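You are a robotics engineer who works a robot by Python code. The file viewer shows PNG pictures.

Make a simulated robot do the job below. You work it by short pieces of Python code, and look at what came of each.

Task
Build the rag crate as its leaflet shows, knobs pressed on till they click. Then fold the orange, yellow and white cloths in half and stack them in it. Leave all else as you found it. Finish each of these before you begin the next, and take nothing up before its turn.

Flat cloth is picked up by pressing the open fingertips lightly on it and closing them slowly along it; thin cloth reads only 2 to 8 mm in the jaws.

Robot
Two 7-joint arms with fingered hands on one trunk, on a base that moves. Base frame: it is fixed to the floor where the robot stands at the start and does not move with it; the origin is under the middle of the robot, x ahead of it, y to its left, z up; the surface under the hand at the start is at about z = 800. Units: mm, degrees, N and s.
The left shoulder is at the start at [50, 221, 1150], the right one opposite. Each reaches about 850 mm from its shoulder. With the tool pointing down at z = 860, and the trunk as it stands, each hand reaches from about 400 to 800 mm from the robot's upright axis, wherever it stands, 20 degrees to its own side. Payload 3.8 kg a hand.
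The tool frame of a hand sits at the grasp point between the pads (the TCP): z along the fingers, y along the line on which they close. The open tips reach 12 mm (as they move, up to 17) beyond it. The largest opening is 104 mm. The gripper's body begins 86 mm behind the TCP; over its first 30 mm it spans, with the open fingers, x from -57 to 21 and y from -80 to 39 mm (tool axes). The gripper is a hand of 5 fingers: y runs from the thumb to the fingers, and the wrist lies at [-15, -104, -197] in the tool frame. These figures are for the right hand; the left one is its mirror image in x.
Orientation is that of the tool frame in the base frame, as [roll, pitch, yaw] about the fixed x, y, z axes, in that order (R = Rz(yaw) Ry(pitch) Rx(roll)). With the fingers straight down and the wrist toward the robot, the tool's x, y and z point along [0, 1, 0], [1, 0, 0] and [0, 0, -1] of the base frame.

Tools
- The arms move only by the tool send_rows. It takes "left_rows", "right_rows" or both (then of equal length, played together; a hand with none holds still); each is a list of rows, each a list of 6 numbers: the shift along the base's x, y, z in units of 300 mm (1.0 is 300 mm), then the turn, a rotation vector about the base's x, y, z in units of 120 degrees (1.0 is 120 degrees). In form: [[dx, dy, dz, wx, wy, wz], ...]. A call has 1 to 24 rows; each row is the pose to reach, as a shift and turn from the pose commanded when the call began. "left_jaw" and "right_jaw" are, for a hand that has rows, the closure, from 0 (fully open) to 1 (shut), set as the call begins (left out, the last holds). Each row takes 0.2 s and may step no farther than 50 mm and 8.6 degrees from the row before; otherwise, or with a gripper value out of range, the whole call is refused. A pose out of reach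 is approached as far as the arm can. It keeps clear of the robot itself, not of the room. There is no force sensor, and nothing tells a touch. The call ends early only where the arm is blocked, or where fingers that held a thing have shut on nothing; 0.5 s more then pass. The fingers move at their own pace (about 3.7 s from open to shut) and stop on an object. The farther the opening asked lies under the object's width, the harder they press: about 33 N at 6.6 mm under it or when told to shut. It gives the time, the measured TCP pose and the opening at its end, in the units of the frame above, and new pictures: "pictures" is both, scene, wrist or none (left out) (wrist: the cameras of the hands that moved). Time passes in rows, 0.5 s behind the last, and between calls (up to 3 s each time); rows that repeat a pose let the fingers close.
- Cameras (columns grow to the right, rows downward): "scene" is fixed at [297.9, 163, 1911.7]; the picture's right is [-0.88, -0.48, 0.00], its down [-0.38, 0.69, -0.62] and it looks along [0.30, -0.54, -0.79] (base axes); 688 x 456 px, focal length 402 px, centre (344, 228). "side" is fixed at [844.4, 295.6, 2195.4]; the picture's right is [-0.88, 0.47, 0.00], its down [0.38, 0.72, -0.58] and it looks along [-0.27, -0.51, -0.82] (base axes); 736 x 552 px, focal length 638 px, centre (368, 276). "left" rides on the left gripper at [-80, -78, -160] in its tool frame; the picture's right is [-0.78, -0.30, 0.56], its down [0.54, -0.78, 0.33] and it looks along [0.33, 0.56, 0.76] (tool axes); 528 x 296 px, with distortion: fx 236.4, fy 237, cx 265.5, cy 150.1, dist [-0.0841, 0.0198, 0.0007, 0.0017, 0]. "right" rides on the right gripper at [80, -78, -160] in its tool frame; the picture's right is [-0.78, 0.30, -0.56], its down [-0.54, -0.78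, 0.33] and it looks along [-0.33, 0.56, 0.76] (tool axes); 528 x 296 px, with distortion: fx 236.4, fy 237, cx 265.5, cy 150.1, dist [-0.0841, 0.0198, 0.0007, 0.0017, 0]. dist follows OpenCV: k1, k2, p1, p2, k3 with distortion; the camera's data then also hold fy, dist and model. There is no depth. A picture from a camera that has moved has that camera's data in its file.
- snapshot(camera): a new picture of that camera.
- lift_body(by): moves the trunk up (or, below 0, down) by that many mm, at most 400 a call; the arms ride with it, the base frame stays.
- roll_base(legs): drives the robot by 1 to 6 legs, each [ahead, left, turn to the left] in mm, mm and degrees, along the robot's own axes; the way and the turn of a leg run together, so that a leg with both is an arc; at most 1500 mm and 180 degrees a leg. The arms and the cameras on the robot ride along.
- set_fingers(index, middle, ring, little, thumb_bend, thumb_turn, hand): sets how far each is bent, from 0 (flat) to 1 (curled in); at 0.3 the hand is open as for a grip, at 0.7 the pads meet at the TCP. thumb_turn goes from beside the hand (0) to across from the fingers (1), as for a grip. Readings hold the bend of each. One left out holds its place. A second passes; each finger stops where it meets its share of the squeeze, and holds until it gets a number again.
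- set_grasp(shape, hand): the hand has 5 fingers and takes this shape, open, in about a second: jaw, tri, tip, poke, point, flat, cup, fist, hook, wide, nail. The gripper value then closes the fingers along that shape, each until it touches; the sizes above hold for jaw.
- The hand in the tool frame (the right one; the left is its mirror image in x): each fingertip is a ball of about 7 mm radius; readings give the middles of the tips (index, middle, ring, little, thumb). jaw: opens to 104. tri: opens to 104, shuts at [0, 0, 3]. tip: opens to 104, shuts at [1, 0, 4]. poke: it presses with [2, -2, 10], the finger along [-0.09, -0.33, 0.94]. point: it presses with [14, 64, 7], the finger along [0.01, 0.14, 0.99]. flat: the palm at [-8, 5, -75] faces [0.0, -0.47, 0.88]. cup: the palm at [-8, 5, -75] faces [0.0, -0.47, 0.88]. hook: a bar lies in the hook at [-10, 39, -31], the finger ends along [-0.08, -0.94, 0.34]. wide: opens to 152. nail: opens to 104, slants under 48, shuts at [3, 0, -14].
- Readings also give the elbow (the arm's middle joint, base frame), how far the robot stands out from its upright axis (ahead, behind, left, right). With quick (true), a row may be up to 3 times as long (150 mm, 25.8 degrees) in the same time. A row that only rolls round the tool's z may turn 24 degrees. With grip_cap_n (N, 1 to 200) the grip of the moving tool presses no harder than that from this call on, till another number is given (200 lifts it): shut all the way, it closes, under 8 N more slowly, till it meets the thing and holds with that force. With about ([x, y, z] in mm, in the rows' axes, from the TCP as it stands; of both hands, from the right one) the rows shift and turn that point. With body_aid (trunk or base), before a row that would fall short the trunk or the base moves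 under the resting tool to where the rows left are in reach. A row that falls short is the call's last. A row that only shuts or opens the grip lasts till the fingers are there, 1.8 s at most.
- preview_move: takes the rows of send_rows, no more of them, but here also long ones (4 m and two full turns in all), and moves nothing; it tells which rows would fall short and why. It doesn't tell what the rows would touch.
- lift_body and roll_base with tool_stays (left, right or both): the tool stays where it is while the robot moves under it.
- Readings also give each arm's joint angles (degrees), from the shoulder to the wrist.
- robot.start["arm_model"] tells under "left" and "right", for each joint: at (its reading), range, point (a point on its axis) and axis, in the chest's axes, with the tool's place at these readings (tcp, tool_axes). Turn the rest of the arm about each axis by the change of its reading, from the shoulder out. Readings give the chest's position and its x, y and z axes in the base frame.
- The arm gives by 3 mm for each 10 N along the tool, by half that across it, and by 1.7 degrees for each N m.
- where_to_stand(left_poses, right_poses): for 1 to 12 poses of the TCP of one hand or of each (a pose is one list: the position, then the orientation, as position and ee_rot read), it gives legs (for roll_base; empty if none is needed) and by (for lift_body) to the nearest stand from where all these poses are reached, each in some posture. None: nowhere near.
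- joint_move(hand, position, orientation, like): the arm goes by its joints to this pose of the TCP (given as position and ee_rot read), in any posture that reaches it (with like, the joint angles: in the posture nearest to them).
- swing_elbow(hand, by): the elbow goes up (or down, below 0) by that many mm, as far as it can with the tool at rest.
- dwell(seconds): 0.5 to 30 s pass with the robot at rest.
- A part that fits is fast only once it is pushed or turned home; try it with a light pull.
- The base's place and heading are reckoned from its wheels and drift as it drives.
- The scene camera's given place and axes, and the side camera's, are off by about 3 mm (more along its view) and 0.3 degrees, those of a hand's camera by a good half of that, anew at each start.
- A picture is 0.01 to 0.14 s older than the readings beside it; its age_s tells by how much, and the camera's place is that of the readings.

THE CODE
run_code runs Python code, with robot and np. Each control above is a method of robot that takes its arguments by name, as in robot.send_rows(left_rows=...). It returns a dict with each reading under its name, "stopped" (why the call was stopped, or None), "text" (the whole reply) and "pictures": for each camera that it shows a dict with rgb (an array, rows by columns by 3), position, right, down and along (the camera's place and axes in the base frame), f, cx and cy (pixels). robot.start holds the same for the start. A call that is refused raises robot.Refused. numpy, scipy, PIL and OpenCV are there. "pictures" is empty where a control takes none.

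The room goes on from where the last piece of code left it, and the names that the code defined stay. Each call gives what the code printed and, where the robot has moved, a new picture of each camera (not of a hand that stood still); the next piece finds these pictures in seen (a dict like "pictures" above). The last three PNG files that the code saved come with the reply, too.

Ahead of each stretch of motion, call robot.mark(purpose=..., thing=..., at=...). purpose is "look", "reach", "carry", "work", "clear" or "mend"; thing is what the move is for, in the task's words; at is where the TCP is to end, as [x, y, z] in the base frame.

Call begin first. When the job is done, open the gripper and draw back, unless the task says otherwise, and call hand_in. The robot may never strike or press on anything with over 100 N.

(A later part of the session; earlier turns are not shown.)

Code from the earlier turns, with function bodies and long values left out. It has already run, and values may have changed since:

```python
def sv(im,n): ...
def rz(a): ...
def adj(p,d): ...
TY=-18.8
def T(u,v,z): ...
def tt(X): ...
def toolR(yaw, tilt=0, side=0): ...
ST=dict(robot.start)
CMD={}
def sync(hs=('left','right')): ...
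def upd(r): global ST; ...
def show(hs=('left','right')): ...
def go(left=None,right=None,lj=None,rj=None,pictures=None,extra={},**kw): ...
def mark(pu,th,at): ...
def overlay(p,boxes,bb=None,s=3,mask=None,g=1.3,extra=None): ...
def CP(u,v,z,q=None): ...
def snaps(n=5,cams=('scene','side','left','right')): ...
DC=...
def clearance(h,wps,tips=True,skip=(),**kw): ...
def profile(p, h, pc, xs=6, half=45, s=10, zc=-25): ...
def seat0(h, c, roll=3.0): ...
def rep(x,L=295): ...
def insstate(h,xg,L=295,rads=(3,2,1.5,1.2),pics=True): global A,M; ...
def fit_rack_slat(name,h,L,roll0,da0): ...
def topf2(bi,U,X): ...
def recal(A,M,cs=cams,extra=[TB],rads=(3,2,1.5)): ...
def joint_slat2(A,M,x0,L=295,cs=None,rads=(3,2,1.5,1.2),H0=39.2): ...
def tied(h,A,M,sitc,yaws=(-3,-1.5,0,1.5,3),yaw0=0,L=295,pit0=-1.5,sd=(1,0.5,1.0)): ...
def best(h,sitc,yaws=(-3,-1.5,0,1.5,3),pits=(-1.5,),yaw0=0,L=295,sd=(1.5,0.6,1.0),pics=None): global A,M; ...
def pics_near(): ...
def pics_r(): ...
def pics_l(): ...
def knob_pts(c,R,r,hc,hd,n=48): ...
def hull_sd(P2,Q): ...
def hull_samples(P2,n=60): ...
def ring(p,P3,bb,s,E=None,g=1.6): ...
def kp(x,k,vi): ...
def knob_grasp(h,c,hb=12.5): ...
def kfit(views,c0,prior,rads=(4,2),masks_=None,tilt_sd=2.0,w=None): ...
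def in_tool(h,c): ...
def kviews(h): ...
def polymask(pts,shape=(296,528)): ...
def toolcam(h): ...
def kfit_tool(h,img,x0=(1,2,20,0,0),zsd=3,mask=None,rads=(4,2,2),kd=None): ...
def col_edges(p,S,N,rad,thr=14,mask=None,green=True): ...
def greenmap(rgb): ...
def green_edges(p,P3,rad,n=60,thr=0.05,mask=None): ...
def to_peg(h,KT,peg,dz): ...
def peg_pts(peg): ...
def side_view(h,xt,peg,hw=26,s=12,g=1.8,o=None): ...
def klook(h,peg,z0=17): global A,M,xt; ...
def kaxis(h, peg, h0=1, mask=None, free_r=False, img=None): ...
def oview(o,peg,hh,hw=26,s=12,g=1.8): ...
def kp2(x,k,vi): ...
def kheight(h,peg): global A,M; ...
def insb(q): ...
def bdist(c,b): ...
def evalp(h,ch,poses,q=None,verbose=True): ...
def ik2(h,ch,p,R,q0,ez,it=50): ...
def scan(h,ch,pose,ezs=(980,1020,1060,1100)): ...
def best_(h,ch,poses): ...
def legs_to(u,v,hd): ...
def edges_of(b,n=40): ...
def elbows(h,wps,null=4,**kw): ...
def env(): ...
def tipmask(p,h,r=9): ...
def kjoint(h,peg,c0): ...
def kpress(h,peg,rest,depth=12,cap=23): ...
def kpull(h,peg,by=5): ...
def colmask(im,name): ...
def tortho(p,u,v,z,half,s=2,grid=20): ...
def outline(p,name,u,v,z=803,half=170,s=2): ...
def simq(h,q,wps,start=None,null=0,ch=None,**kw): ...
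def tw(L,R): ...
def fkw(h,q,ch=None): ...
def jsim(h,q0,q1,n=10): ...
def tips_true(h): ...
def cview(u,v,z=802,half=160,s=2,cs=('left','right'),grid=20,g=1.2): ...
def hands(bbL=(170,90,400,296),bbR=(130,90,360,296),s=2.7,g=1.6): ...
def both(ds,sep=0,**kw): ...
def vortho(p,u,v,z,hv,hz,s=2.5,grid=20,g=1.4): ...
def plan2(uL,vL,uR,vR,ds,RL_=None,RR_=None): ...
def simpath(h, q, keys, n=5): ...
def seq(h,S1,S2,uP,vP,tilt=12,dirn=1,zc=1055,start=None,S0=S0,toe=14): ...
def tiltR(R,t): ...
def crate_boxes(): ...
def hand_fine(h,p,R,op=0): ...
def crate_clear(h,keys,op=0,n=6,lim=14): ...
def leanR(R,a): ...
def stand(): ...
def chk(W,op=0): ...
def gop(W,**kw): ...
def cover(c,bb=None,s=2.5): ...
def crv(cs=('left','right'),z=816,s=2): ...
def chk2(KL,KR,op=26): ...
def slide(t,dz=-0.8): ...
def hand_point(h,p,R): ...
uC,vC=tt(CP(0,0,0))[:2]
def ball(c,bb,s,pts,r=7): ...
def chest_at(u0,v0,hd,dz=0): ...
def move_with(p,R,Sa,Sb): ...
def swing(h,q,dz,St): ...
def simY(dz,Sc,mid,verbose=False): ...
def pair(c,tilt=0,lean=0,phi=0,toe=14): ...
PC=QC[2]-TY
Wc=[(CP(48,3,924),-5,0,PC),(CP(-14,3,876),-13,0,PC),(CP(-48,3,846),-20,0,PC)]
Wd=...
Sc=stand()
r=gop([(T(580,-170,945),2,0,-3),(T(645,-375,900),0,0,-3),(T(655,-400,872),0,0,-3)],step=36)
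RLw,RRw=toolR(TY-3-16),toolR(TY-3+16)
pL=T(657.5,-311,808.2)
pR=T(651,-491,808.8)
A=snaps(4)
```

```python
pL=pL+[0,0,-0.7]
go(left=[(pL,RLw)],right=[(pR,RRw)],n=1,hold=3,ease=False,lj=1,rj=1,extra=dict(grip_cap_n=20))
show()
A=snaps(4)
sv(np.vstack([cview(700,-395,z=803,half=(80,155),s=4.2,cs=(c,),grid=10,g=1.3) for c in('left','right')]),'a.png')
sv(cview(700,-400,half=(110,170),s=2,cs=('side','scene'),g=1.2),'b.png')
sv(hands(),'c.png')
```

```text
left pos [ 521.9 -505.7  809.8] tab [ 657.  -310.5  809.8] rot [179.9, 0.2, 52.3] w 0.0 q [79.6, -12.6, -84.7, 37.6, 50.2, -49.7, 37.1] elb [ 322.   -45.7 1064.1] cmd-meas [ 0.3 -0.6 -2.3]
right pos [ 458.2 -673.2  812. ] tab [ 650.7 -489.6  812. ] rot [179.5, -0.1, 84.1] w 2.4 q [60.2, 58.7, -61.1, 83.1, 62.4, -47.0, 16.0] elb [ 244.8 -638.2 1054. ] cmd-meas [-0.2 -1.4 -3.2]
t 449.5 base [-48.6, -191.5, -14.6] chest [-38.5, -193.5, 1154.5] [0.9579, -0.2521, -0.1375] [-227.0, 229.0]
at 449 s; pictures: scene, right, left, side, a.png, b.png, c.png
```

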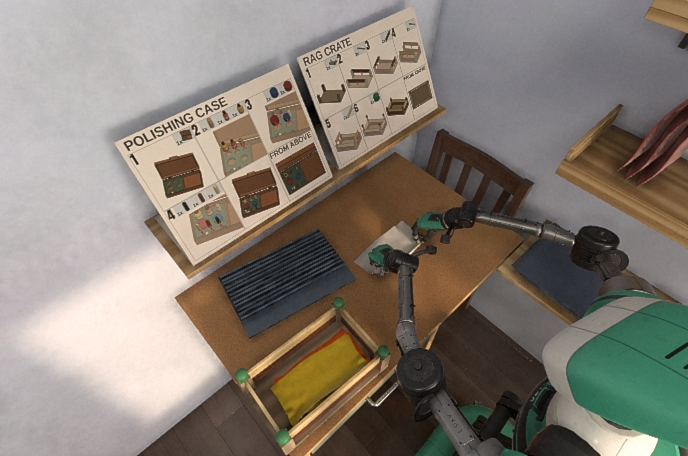

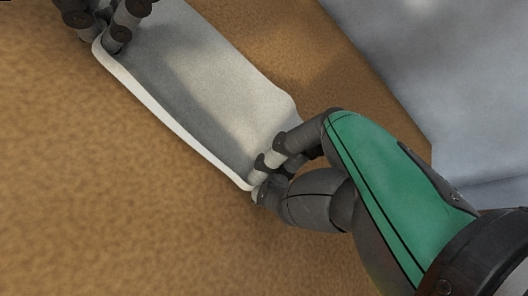

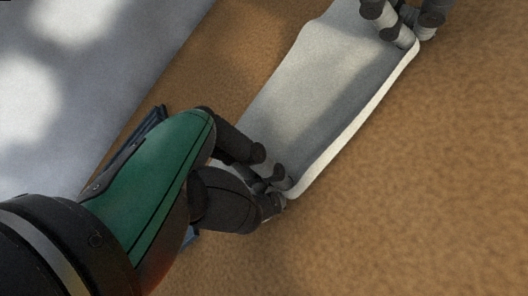

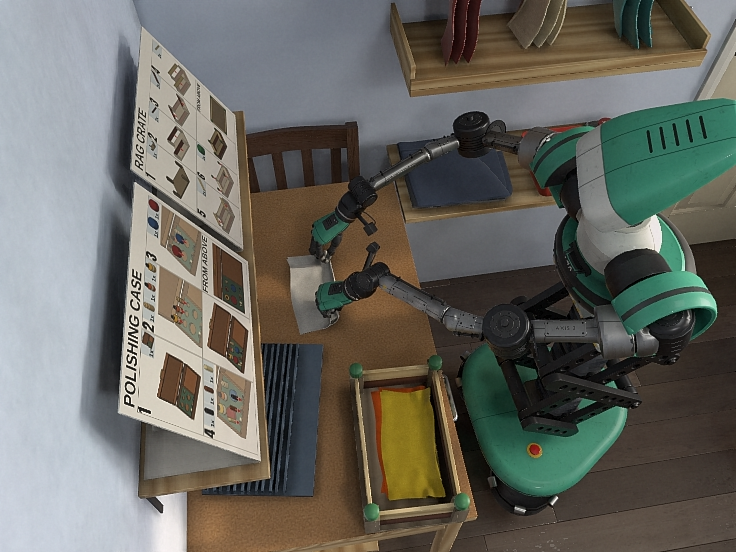

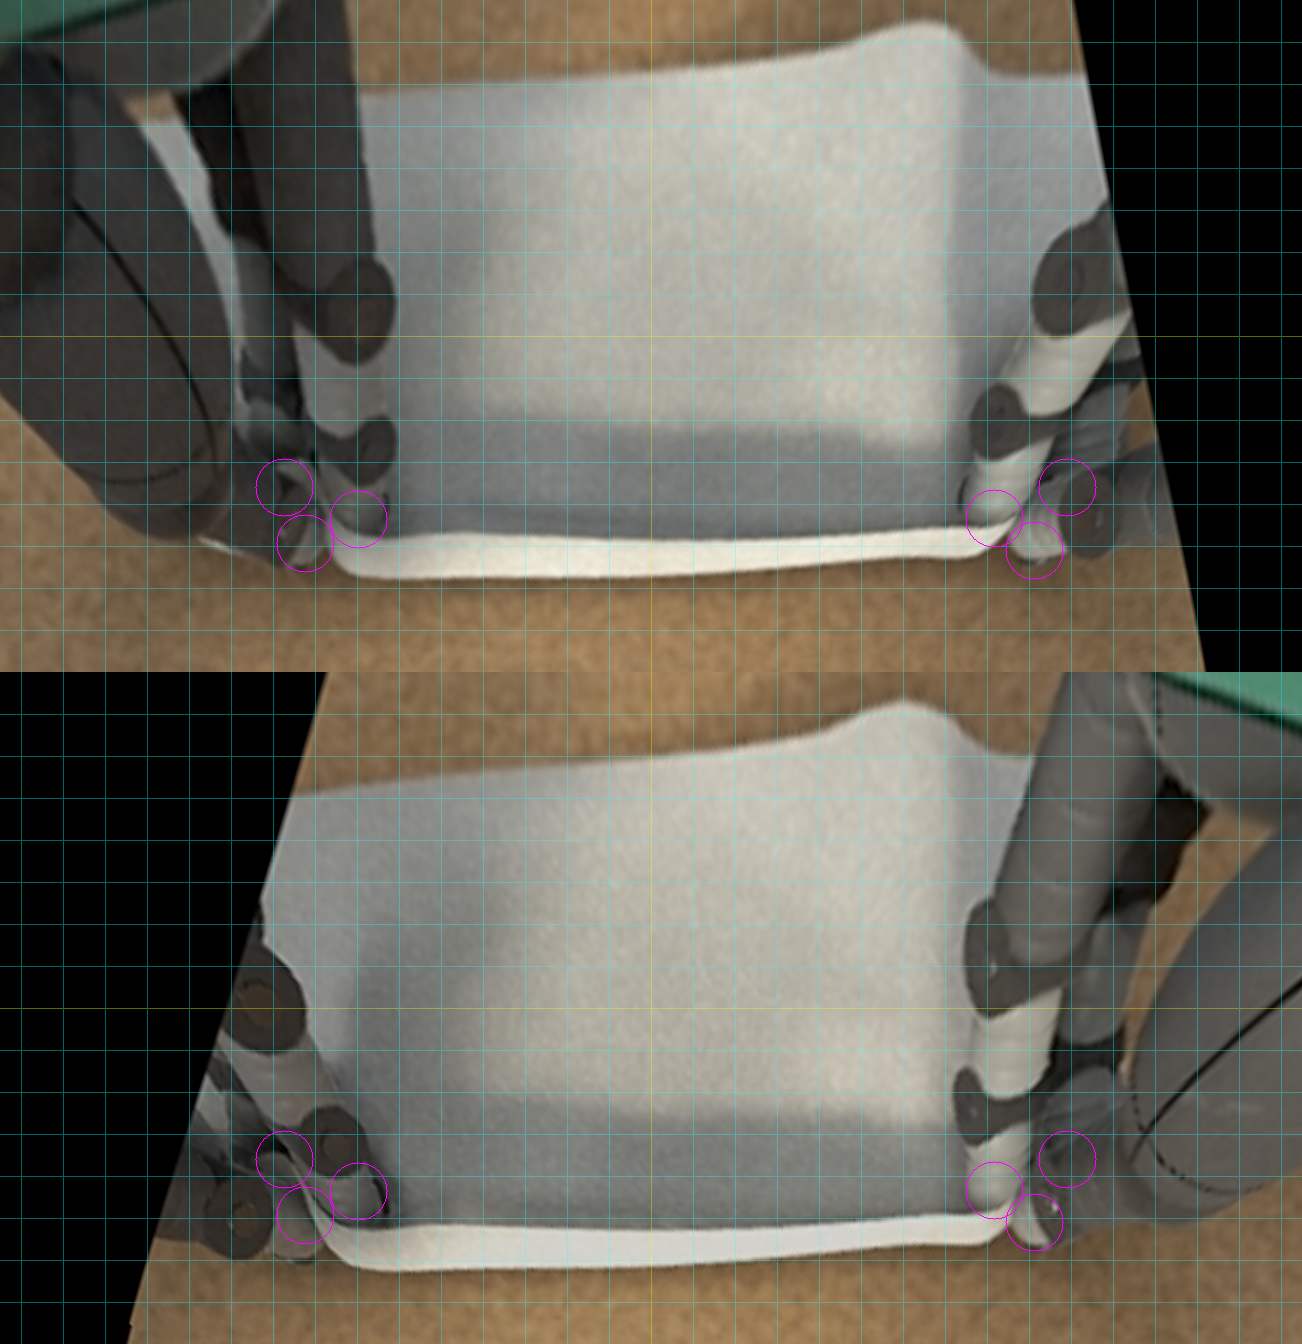

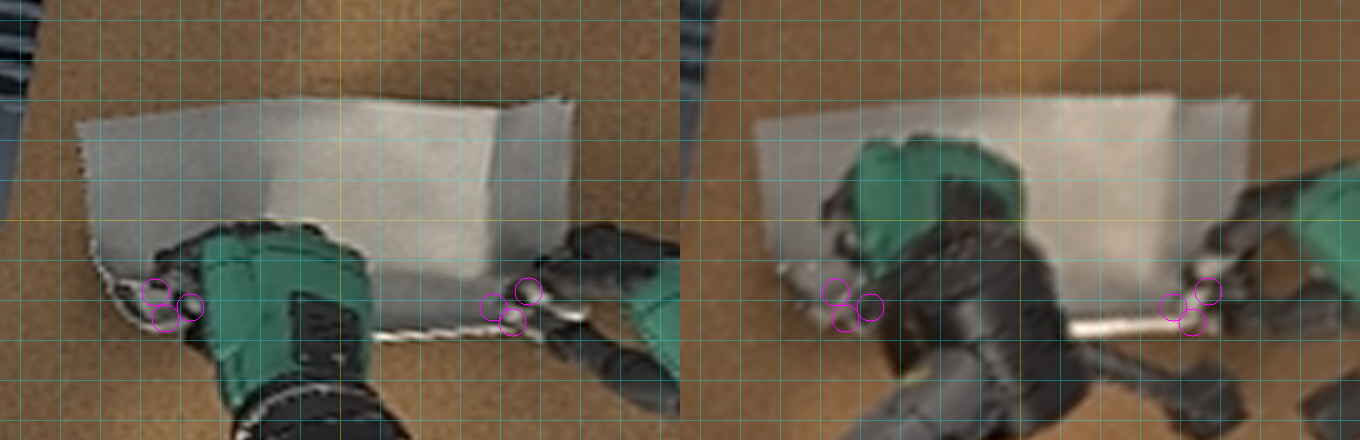

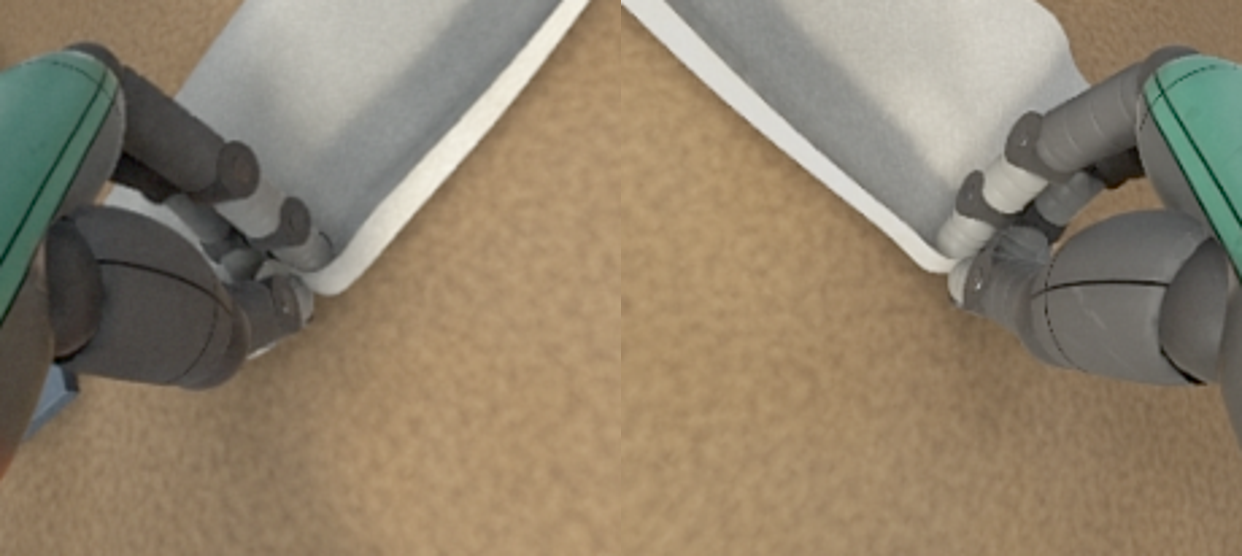

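```python
HV=90.3
def pair(c,tilt=0,lean=0,phi=0,toe=16):
    Z=rz(phi); d=Z@T(0,HV,0)
    return (c+d,Z@leanR(tiltR(toolR(TY-toe),tilt),lean)),(c-d,Z@leanR(tiltR(toolR(TY+toe),tilt),lean))
c0=(pL+pR)/2; PW=PC-2
mark('carry','white cloth',CP(-40,-93,856))
gop([(c0+T(4,0,52),1.5,0,-2.3)],n=3)
show()
A=snaps(3)
sv(cview(700,-400,half=(110,170),s=2,cs=('left','right'),g=1.2),'a.png')
sv(cview(700,-400,half=(110,170),s=2,cs=('side','scene'),g=1.2),'b.png')
sv(hands(),'c.png')
We=[(T(660,-392,940),5,0,-2.3),(T(585,-262,1030),10,0,-2),(CP(15,-80,1042),10,0,PW),(CP(70,-2,1042),8,0,PW),(CP(135,-2,1025),4,0,PW),(CP(135,-2,968),1,0,PW),(CP(85,-2,950),-1,0,PW)]
chk(We)
```

```text
left pos [ 526.  -506.9  860.4] tab [ 661.3 -310.3  860.4] rot [178.6, -0.5, 52.9] w 0.0 q [83.5, -9.6, -82.5, 45.1, 49.1, -55.5, 39.8] elb [ 330.2  -30.2 1082. ] cmd-meas [ 0.4 -0.6 -0.2]
right pos [ 461.  -674.9  861.1] tab [ 653.9 -490.3  861.1] rot [178.7, 0.3, 84.8] w 2.2 q [63.3, 60.7, -58.6, 86.7, 64.2, -52.0, 15.2] elb [ 242.7 -645.4 1068.1] cmd-meas [ 0.4 -1.1 -1. ]
t 450.6 base [-48.6, -191.5, -14.6] chest [-37.6, -194.3, 1154.5] [0.9577, -0.252, -0.1386] [-227.0, 229.0]
left [(15, 2, 137), (27, 2, 183), (34, 4, 215), (39, 4, 251), (51, 6, 232), (51, 6, 197), (53, 6, 193)] ([230, 256, 1113], [84, 53, -69, 74, 84, -61, -6])
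   {} OPEN {}
right [(51, 4, 63), (27, 4, 51), (19, 6, 57), (21, 6, 164), (13, 2, 211), (12, 2, 213), (14, 2, 201)] ([362, -345, 1096], [85, -4, -70, 60, 40, -79, 53])
   {} OPEN {}
at 451 s; pictures: scene, right, left, side, a.png, b.png, c.png
```

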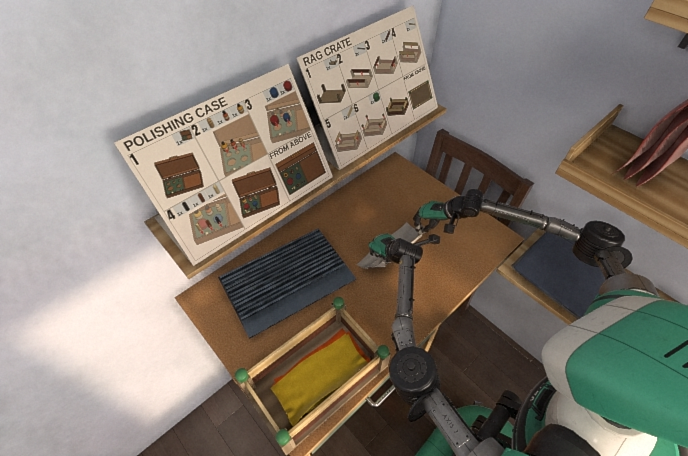

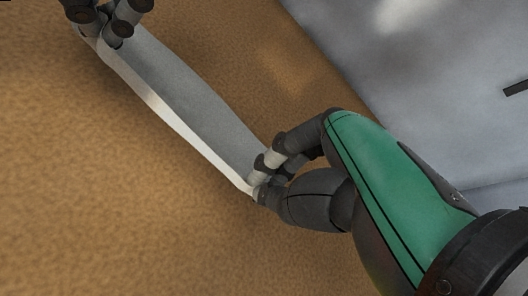

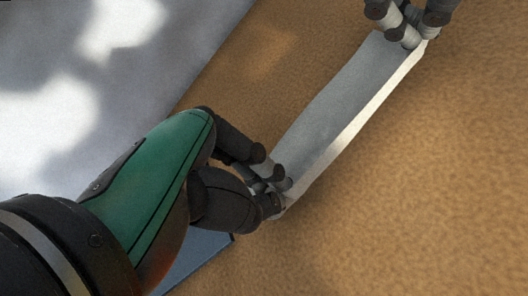

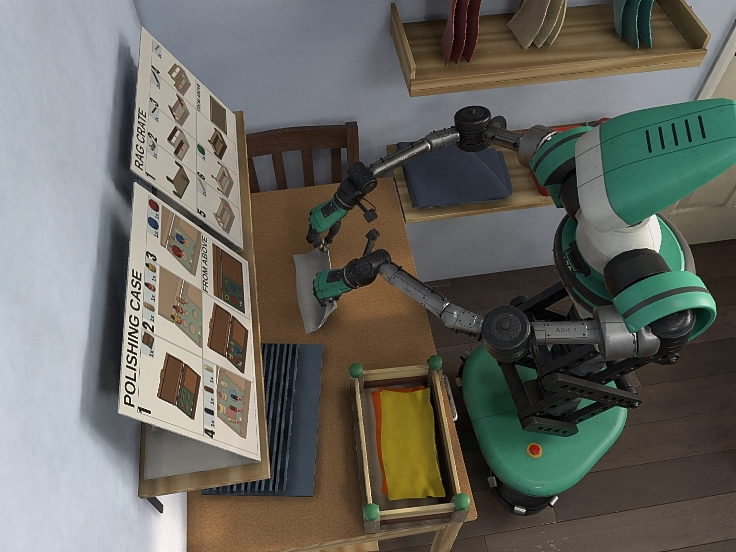

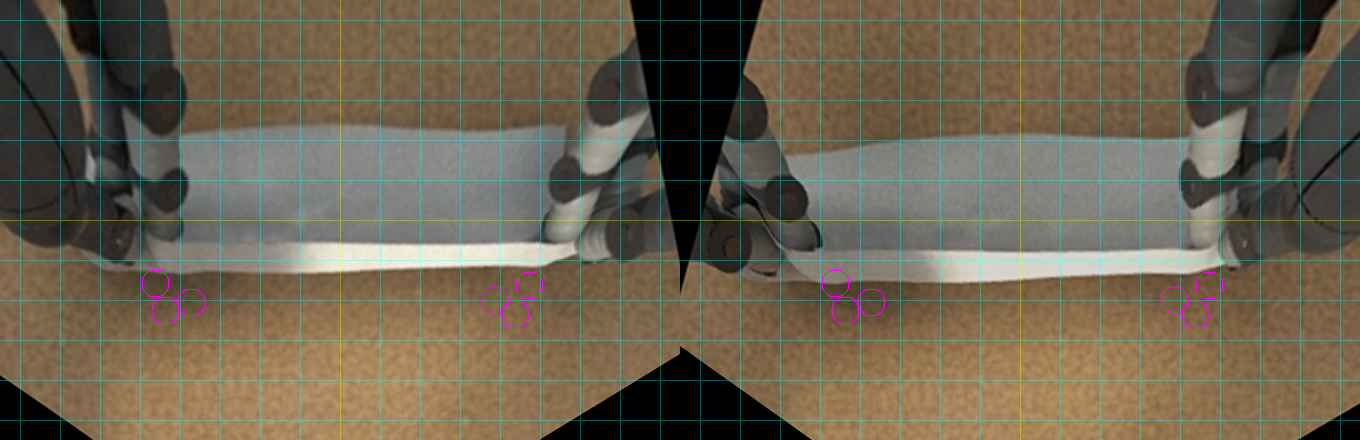

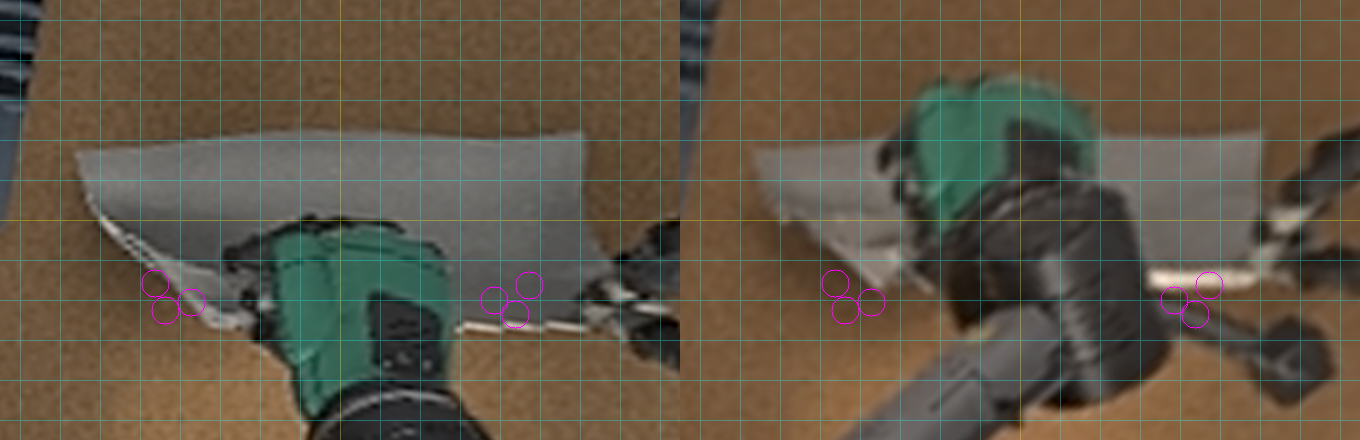

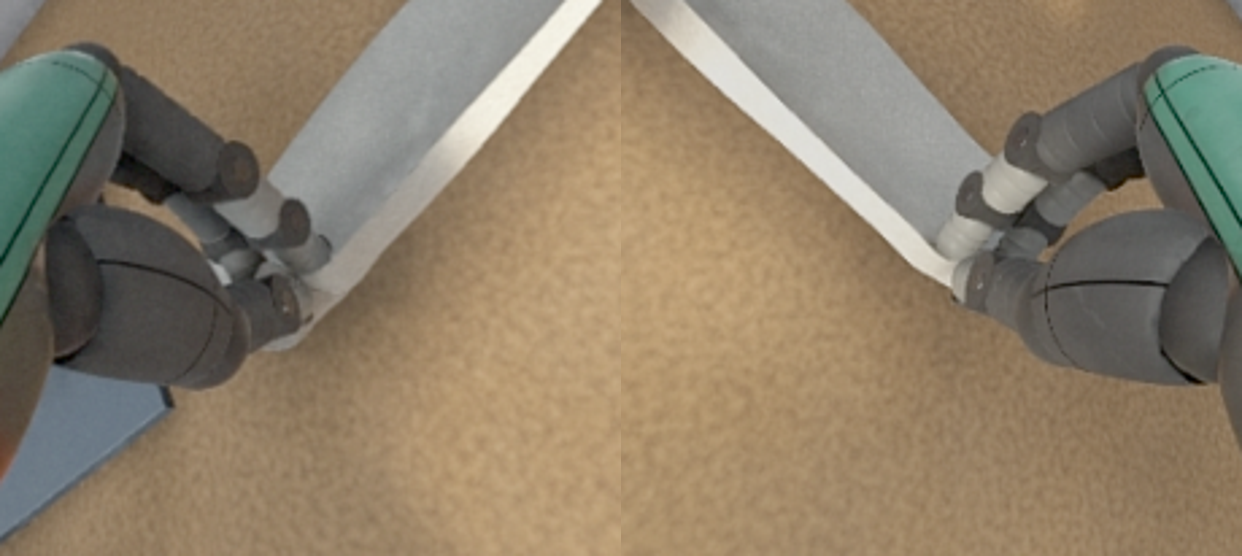

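```python
We=[(T(680,-385,945),2,0,-2.3),(CP(146,-330,972),2,0,PW),(CP(146,-60,972),2,0,PW),(CP(128,-4,970),1,0,PW)]
chk(We)
for i,h in enumerate(('left','right')): clearance(h,[pair(*w)[i] for w in We])
r=gop(We,step=34); print(r['stopped']); show()
A=snaps(4)
sv(np.vstack([cover(c,s=2.3) for c in('left','right')]),'a.png')
sv(np.hstack([overlay(A['scene'],[],(215,270,415,456),3.4,g=1.4),overlay(A['side'],[],(300,340,500,526),3.4,g=1.4)]),'b.png')
```

```text
left [(14, 2, 140), (19, 2, 181), (43, 2, 192), (52, 6, 194)] ([265, 224, 1113], [86, 44, -64, 61, 81, -63, -12])
   {} OPEN {}
right [(52, 6, 64), (43, 6, 65), (25, 2, 84), (14, 2, 206)] ([359, -323, 1120], [90, -9, -69, 46, 42, -73, 46])
   {} OPEN {}
left 16 rows; joint margin 14; near: {}
right 16 rows; joint margin 15; near: {}
None
left pos [694.8 -84.4 970.3] tab [684.9 144.  970.3] rot [178.8, 0.1, 50.5] w 0.0 q [87.2, 44.1, -66.8, 61.2, 82.8, -62.2, -11.6] elb [ 264.1  226.3 1116.9] cmd-meas [-0.6  0.3 -0.3]
right pos [ 621.8 -249.   971.2] tab [668.9 -35.3 971.2] rot [179.0, 0.2, 82.4] w 2.2 q [93.7, -7.5, -76.8, 46.5, 49.5, -70.6, 48.6] elb [ 361.5 -327.1 1134.1] cmd-meas [ 0.1 -0.5 -1.2]
t 454.9 base [-48.6, -191.5, -14.6] chest [-37.4, -194.7, 1154.1] [0.9577, -0.252, -0.1392] [-227.0, 229.0]
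at 456 s; pictures: scene, right, left, side, a.png, b.png
```

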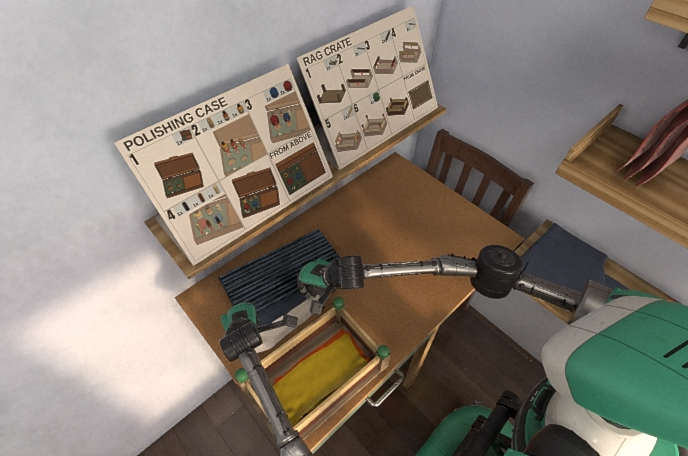

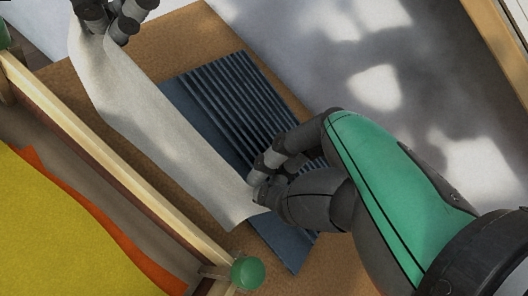

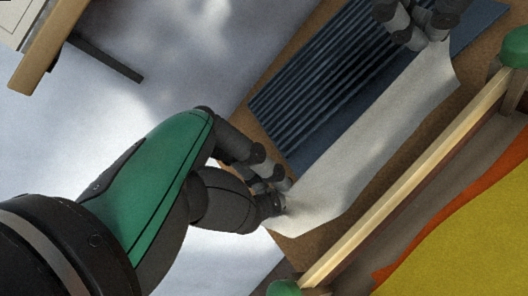

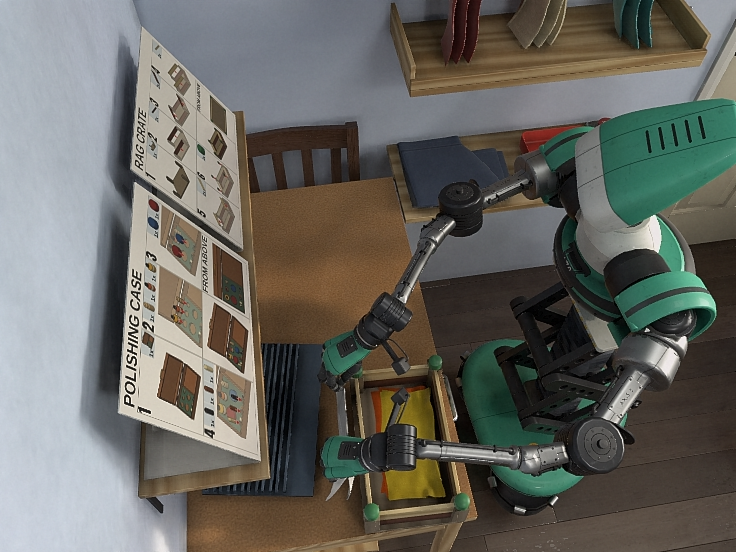

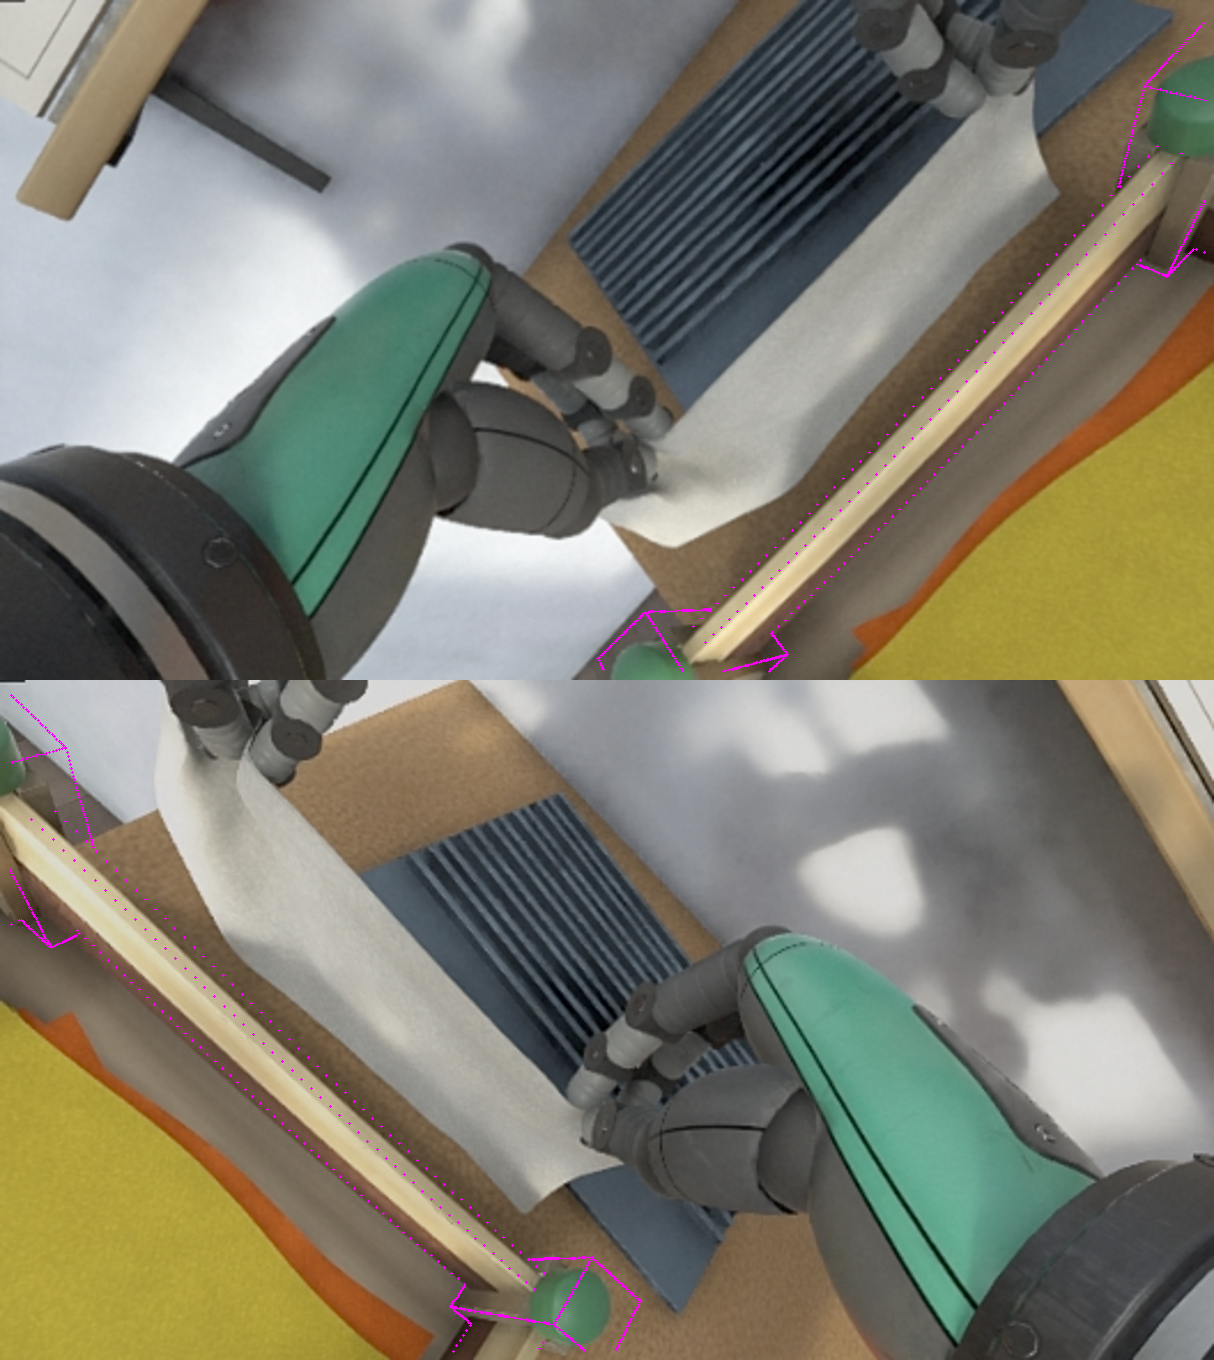

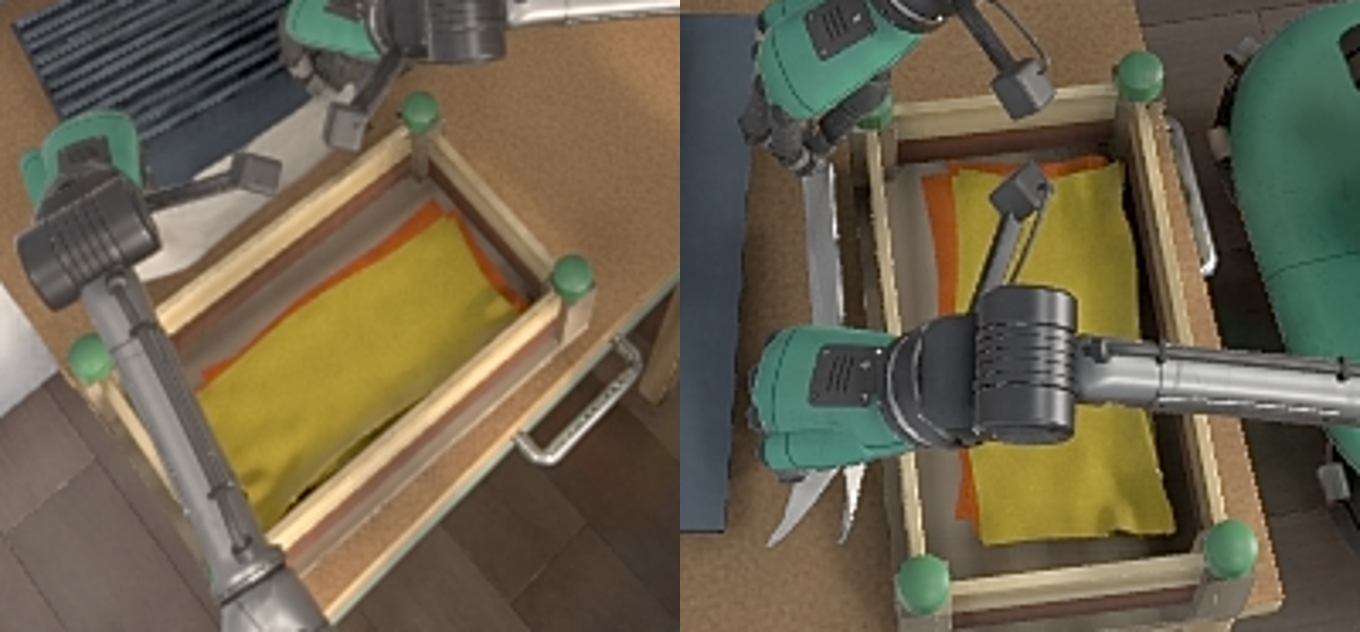

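```python
Wf=[(CP(85,-4,950),-1,0,PW),(CP(48,-3,926),-5,0,PW),(CP(-12,-2,882),-13,0,PW),(CP(-45,-2,856),-20,0,PW)]
chk([(c+T(4,-4,0),*x) for c,*x in Wf])
r=gop(Wf,step=20); print(r['stopped']); show()
A=snaps(4)
sv(crv(z=830),'a.png')
sv(np.hstack([overlay(A['scene'],[],(215,270,415,456),3.4,g=1.4),overlay(A['side'],[],(300,340,500,526),3.4,g=1.4)]),'b.png')
```

```text
left [(53, 6, 190), (52, 6, 187), (50, 6, 181), (46, 6, 174)] ([180, 284, 1097], [75, 64, -73, 90, 85, -69, 1])
   {} OPEN {}
right [(16, 2, 211), (21, 2, 202), (24, 2, 179), (25, 2, 165)] ([359, -379, 1059], [79, 2, -79, 75, 55, -82, 65])
   {('lit_p', 'short-1'): (5, np.float64(4.0))} OPEN {('lit_p', 'short-1'): (5, np.float64(0.0))}
None
left pos [534.8 -18.  856.4] tab [512.1 155.3 856.4] rot [-161.0, 5.4, 51.5] w 0.0 q [75.8, 64.7, -73.3, 90.6, 85.7, -68.5, 0.8] elb [ 175.2  289.  1099.1] cmd-meas [-0.8 -0.5 -0.4]
right pos [ 462.8 -183.2  857.7] tab [497.1 -24.3 857.7] rot [-161.1, -5.5, 81.4] w 2.2 q [84.6, 2.9, -85.8, 76.2, 61.4, -78.2, 69.1] elb [ 365.6 -379.3 1081.9] cmd-meas [-1.1 -0.8 -1.7]
t 458.7 base [-48.6, -191.5, -14.6] chest [-37.1, -194.2, 1153.4] [0.9576, -0.252, -0.1398] [-227.0, 229.0]
at 459 s; pictures: scene, right, left, side, a.png, b.png
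```

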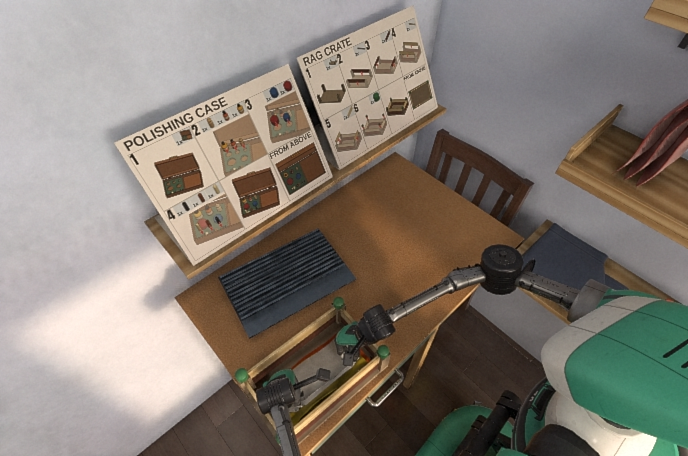

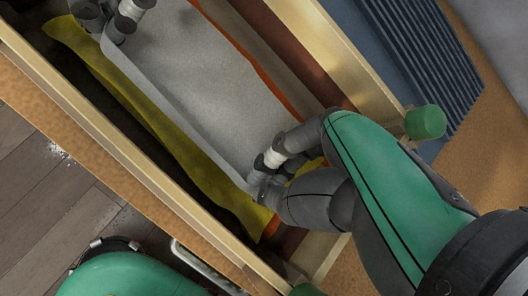

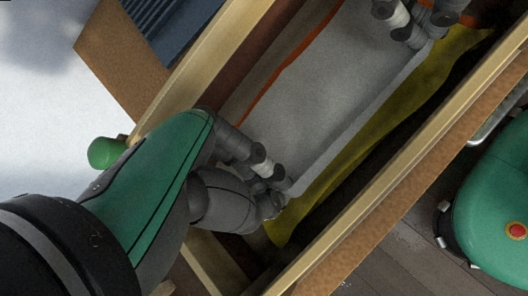

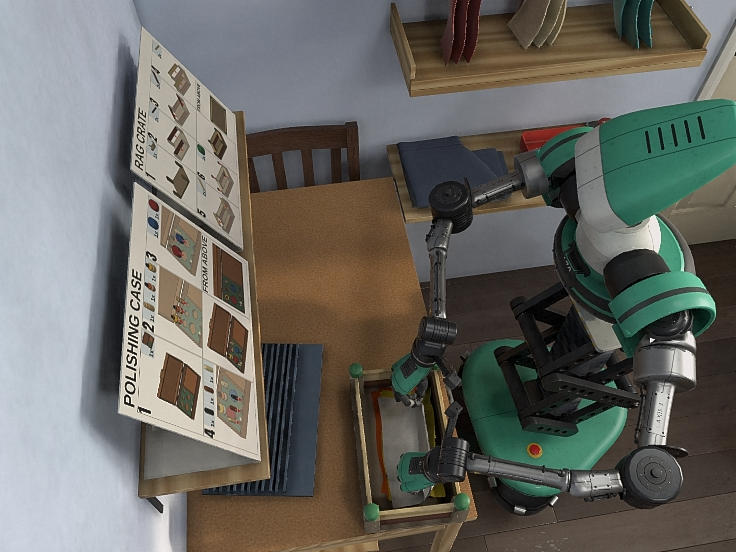

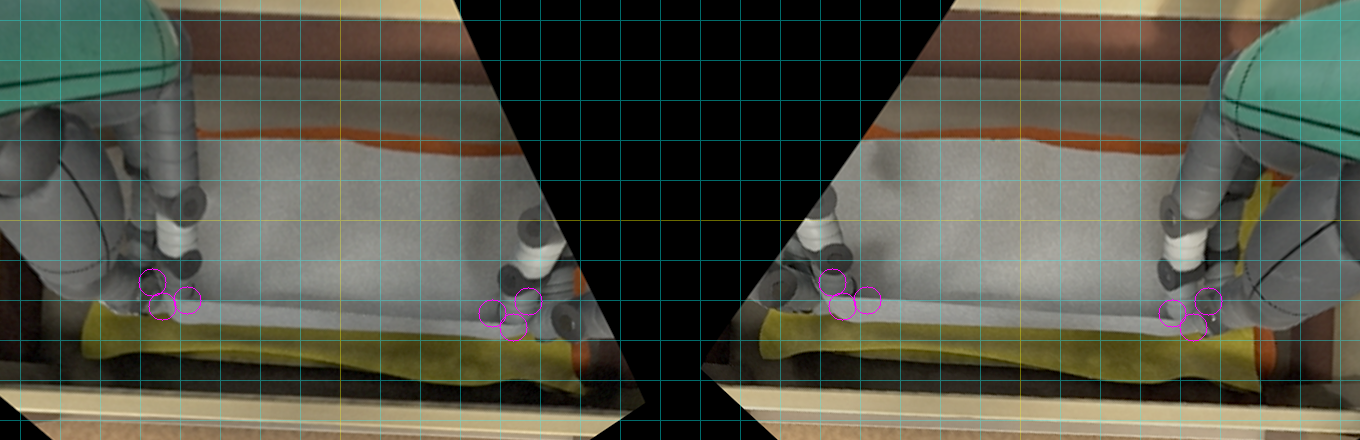

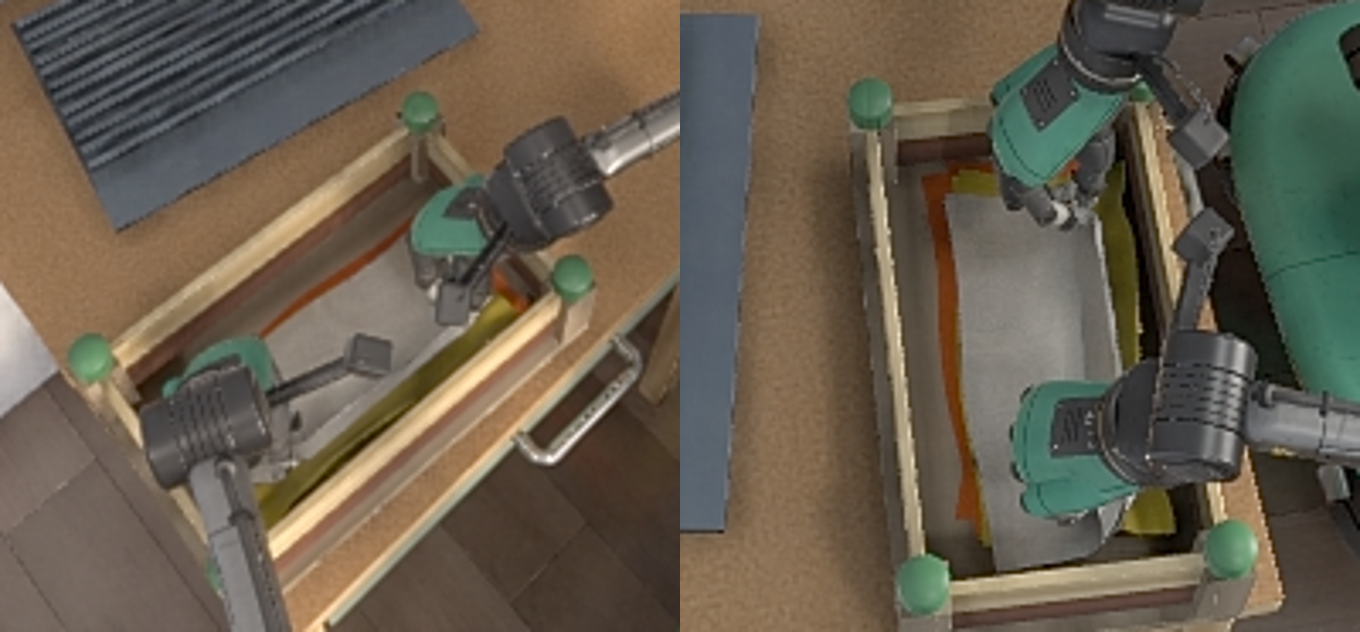

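```python
mark('clear','white cloth',CP(-25,-92,960))
j=1-28/104
gop([(CP(-48,-2,853),-20,0,PW)],n=1,hold=2,ease=False,lj=j,rj=j)
gop([(CP(-44,-2,898),-15,0,PW),(CP(-25,-4,958),-3,0,PW)],n=4)
show()
A=snaps(6)
sv(np.vstack([cview(uC,vC,z=830,half=(90,160),s=4,cs=(c,),grid=10,g=1.5) for c in('left','right')]),'a.png')
sv(np.hstack([overlay(A['left'],[],(228,0,528,296),2.3,g=1.5),overlay(A['right'],[],(0,0,300,296),2.3,g=1.5)]),'c.png')
sv(np.hstack([overlay(A['scene'],[],(215,270,415,456),3.4,g=1.4),overlay(A['side'],[],(300,340,500,526),3.4,g=1.4)]),'b.png')
```

```text
left pos [552.7 -26.7 957.7] tab [531.8 152.8 957.7] rot [-177.1, 1.1, 50.5] w 30.4 q [78.9, 73.2, -65.9, 102.1, 85.1, -62.6, 3.2] elb [ 138.8  306.1 1124.1] cmd-meas [-0.8 -1.   0.3]
right pos [ 480.1 -193.5  958.5] tab [516.8 -28.5 958.5] rot [-177.2, -0.7, 82.2] w 28.0 q [95.1, 4.8, -85.0, 86.9, 54.0, -84.8, 75.4] elb [ 374.  -388.2 1136.8] cmd-meas [-0.5  0.3 -0.5]
t 461.2 base [-48.6, -191.5, -14.6] chest [-37.3, -194.1, 1154.2] [0.9577, -0.252, -0.1393] [-227.0, 229.0]
at 461 s; pictures: scene, right, left, side, a.png, c.png, b.png
```

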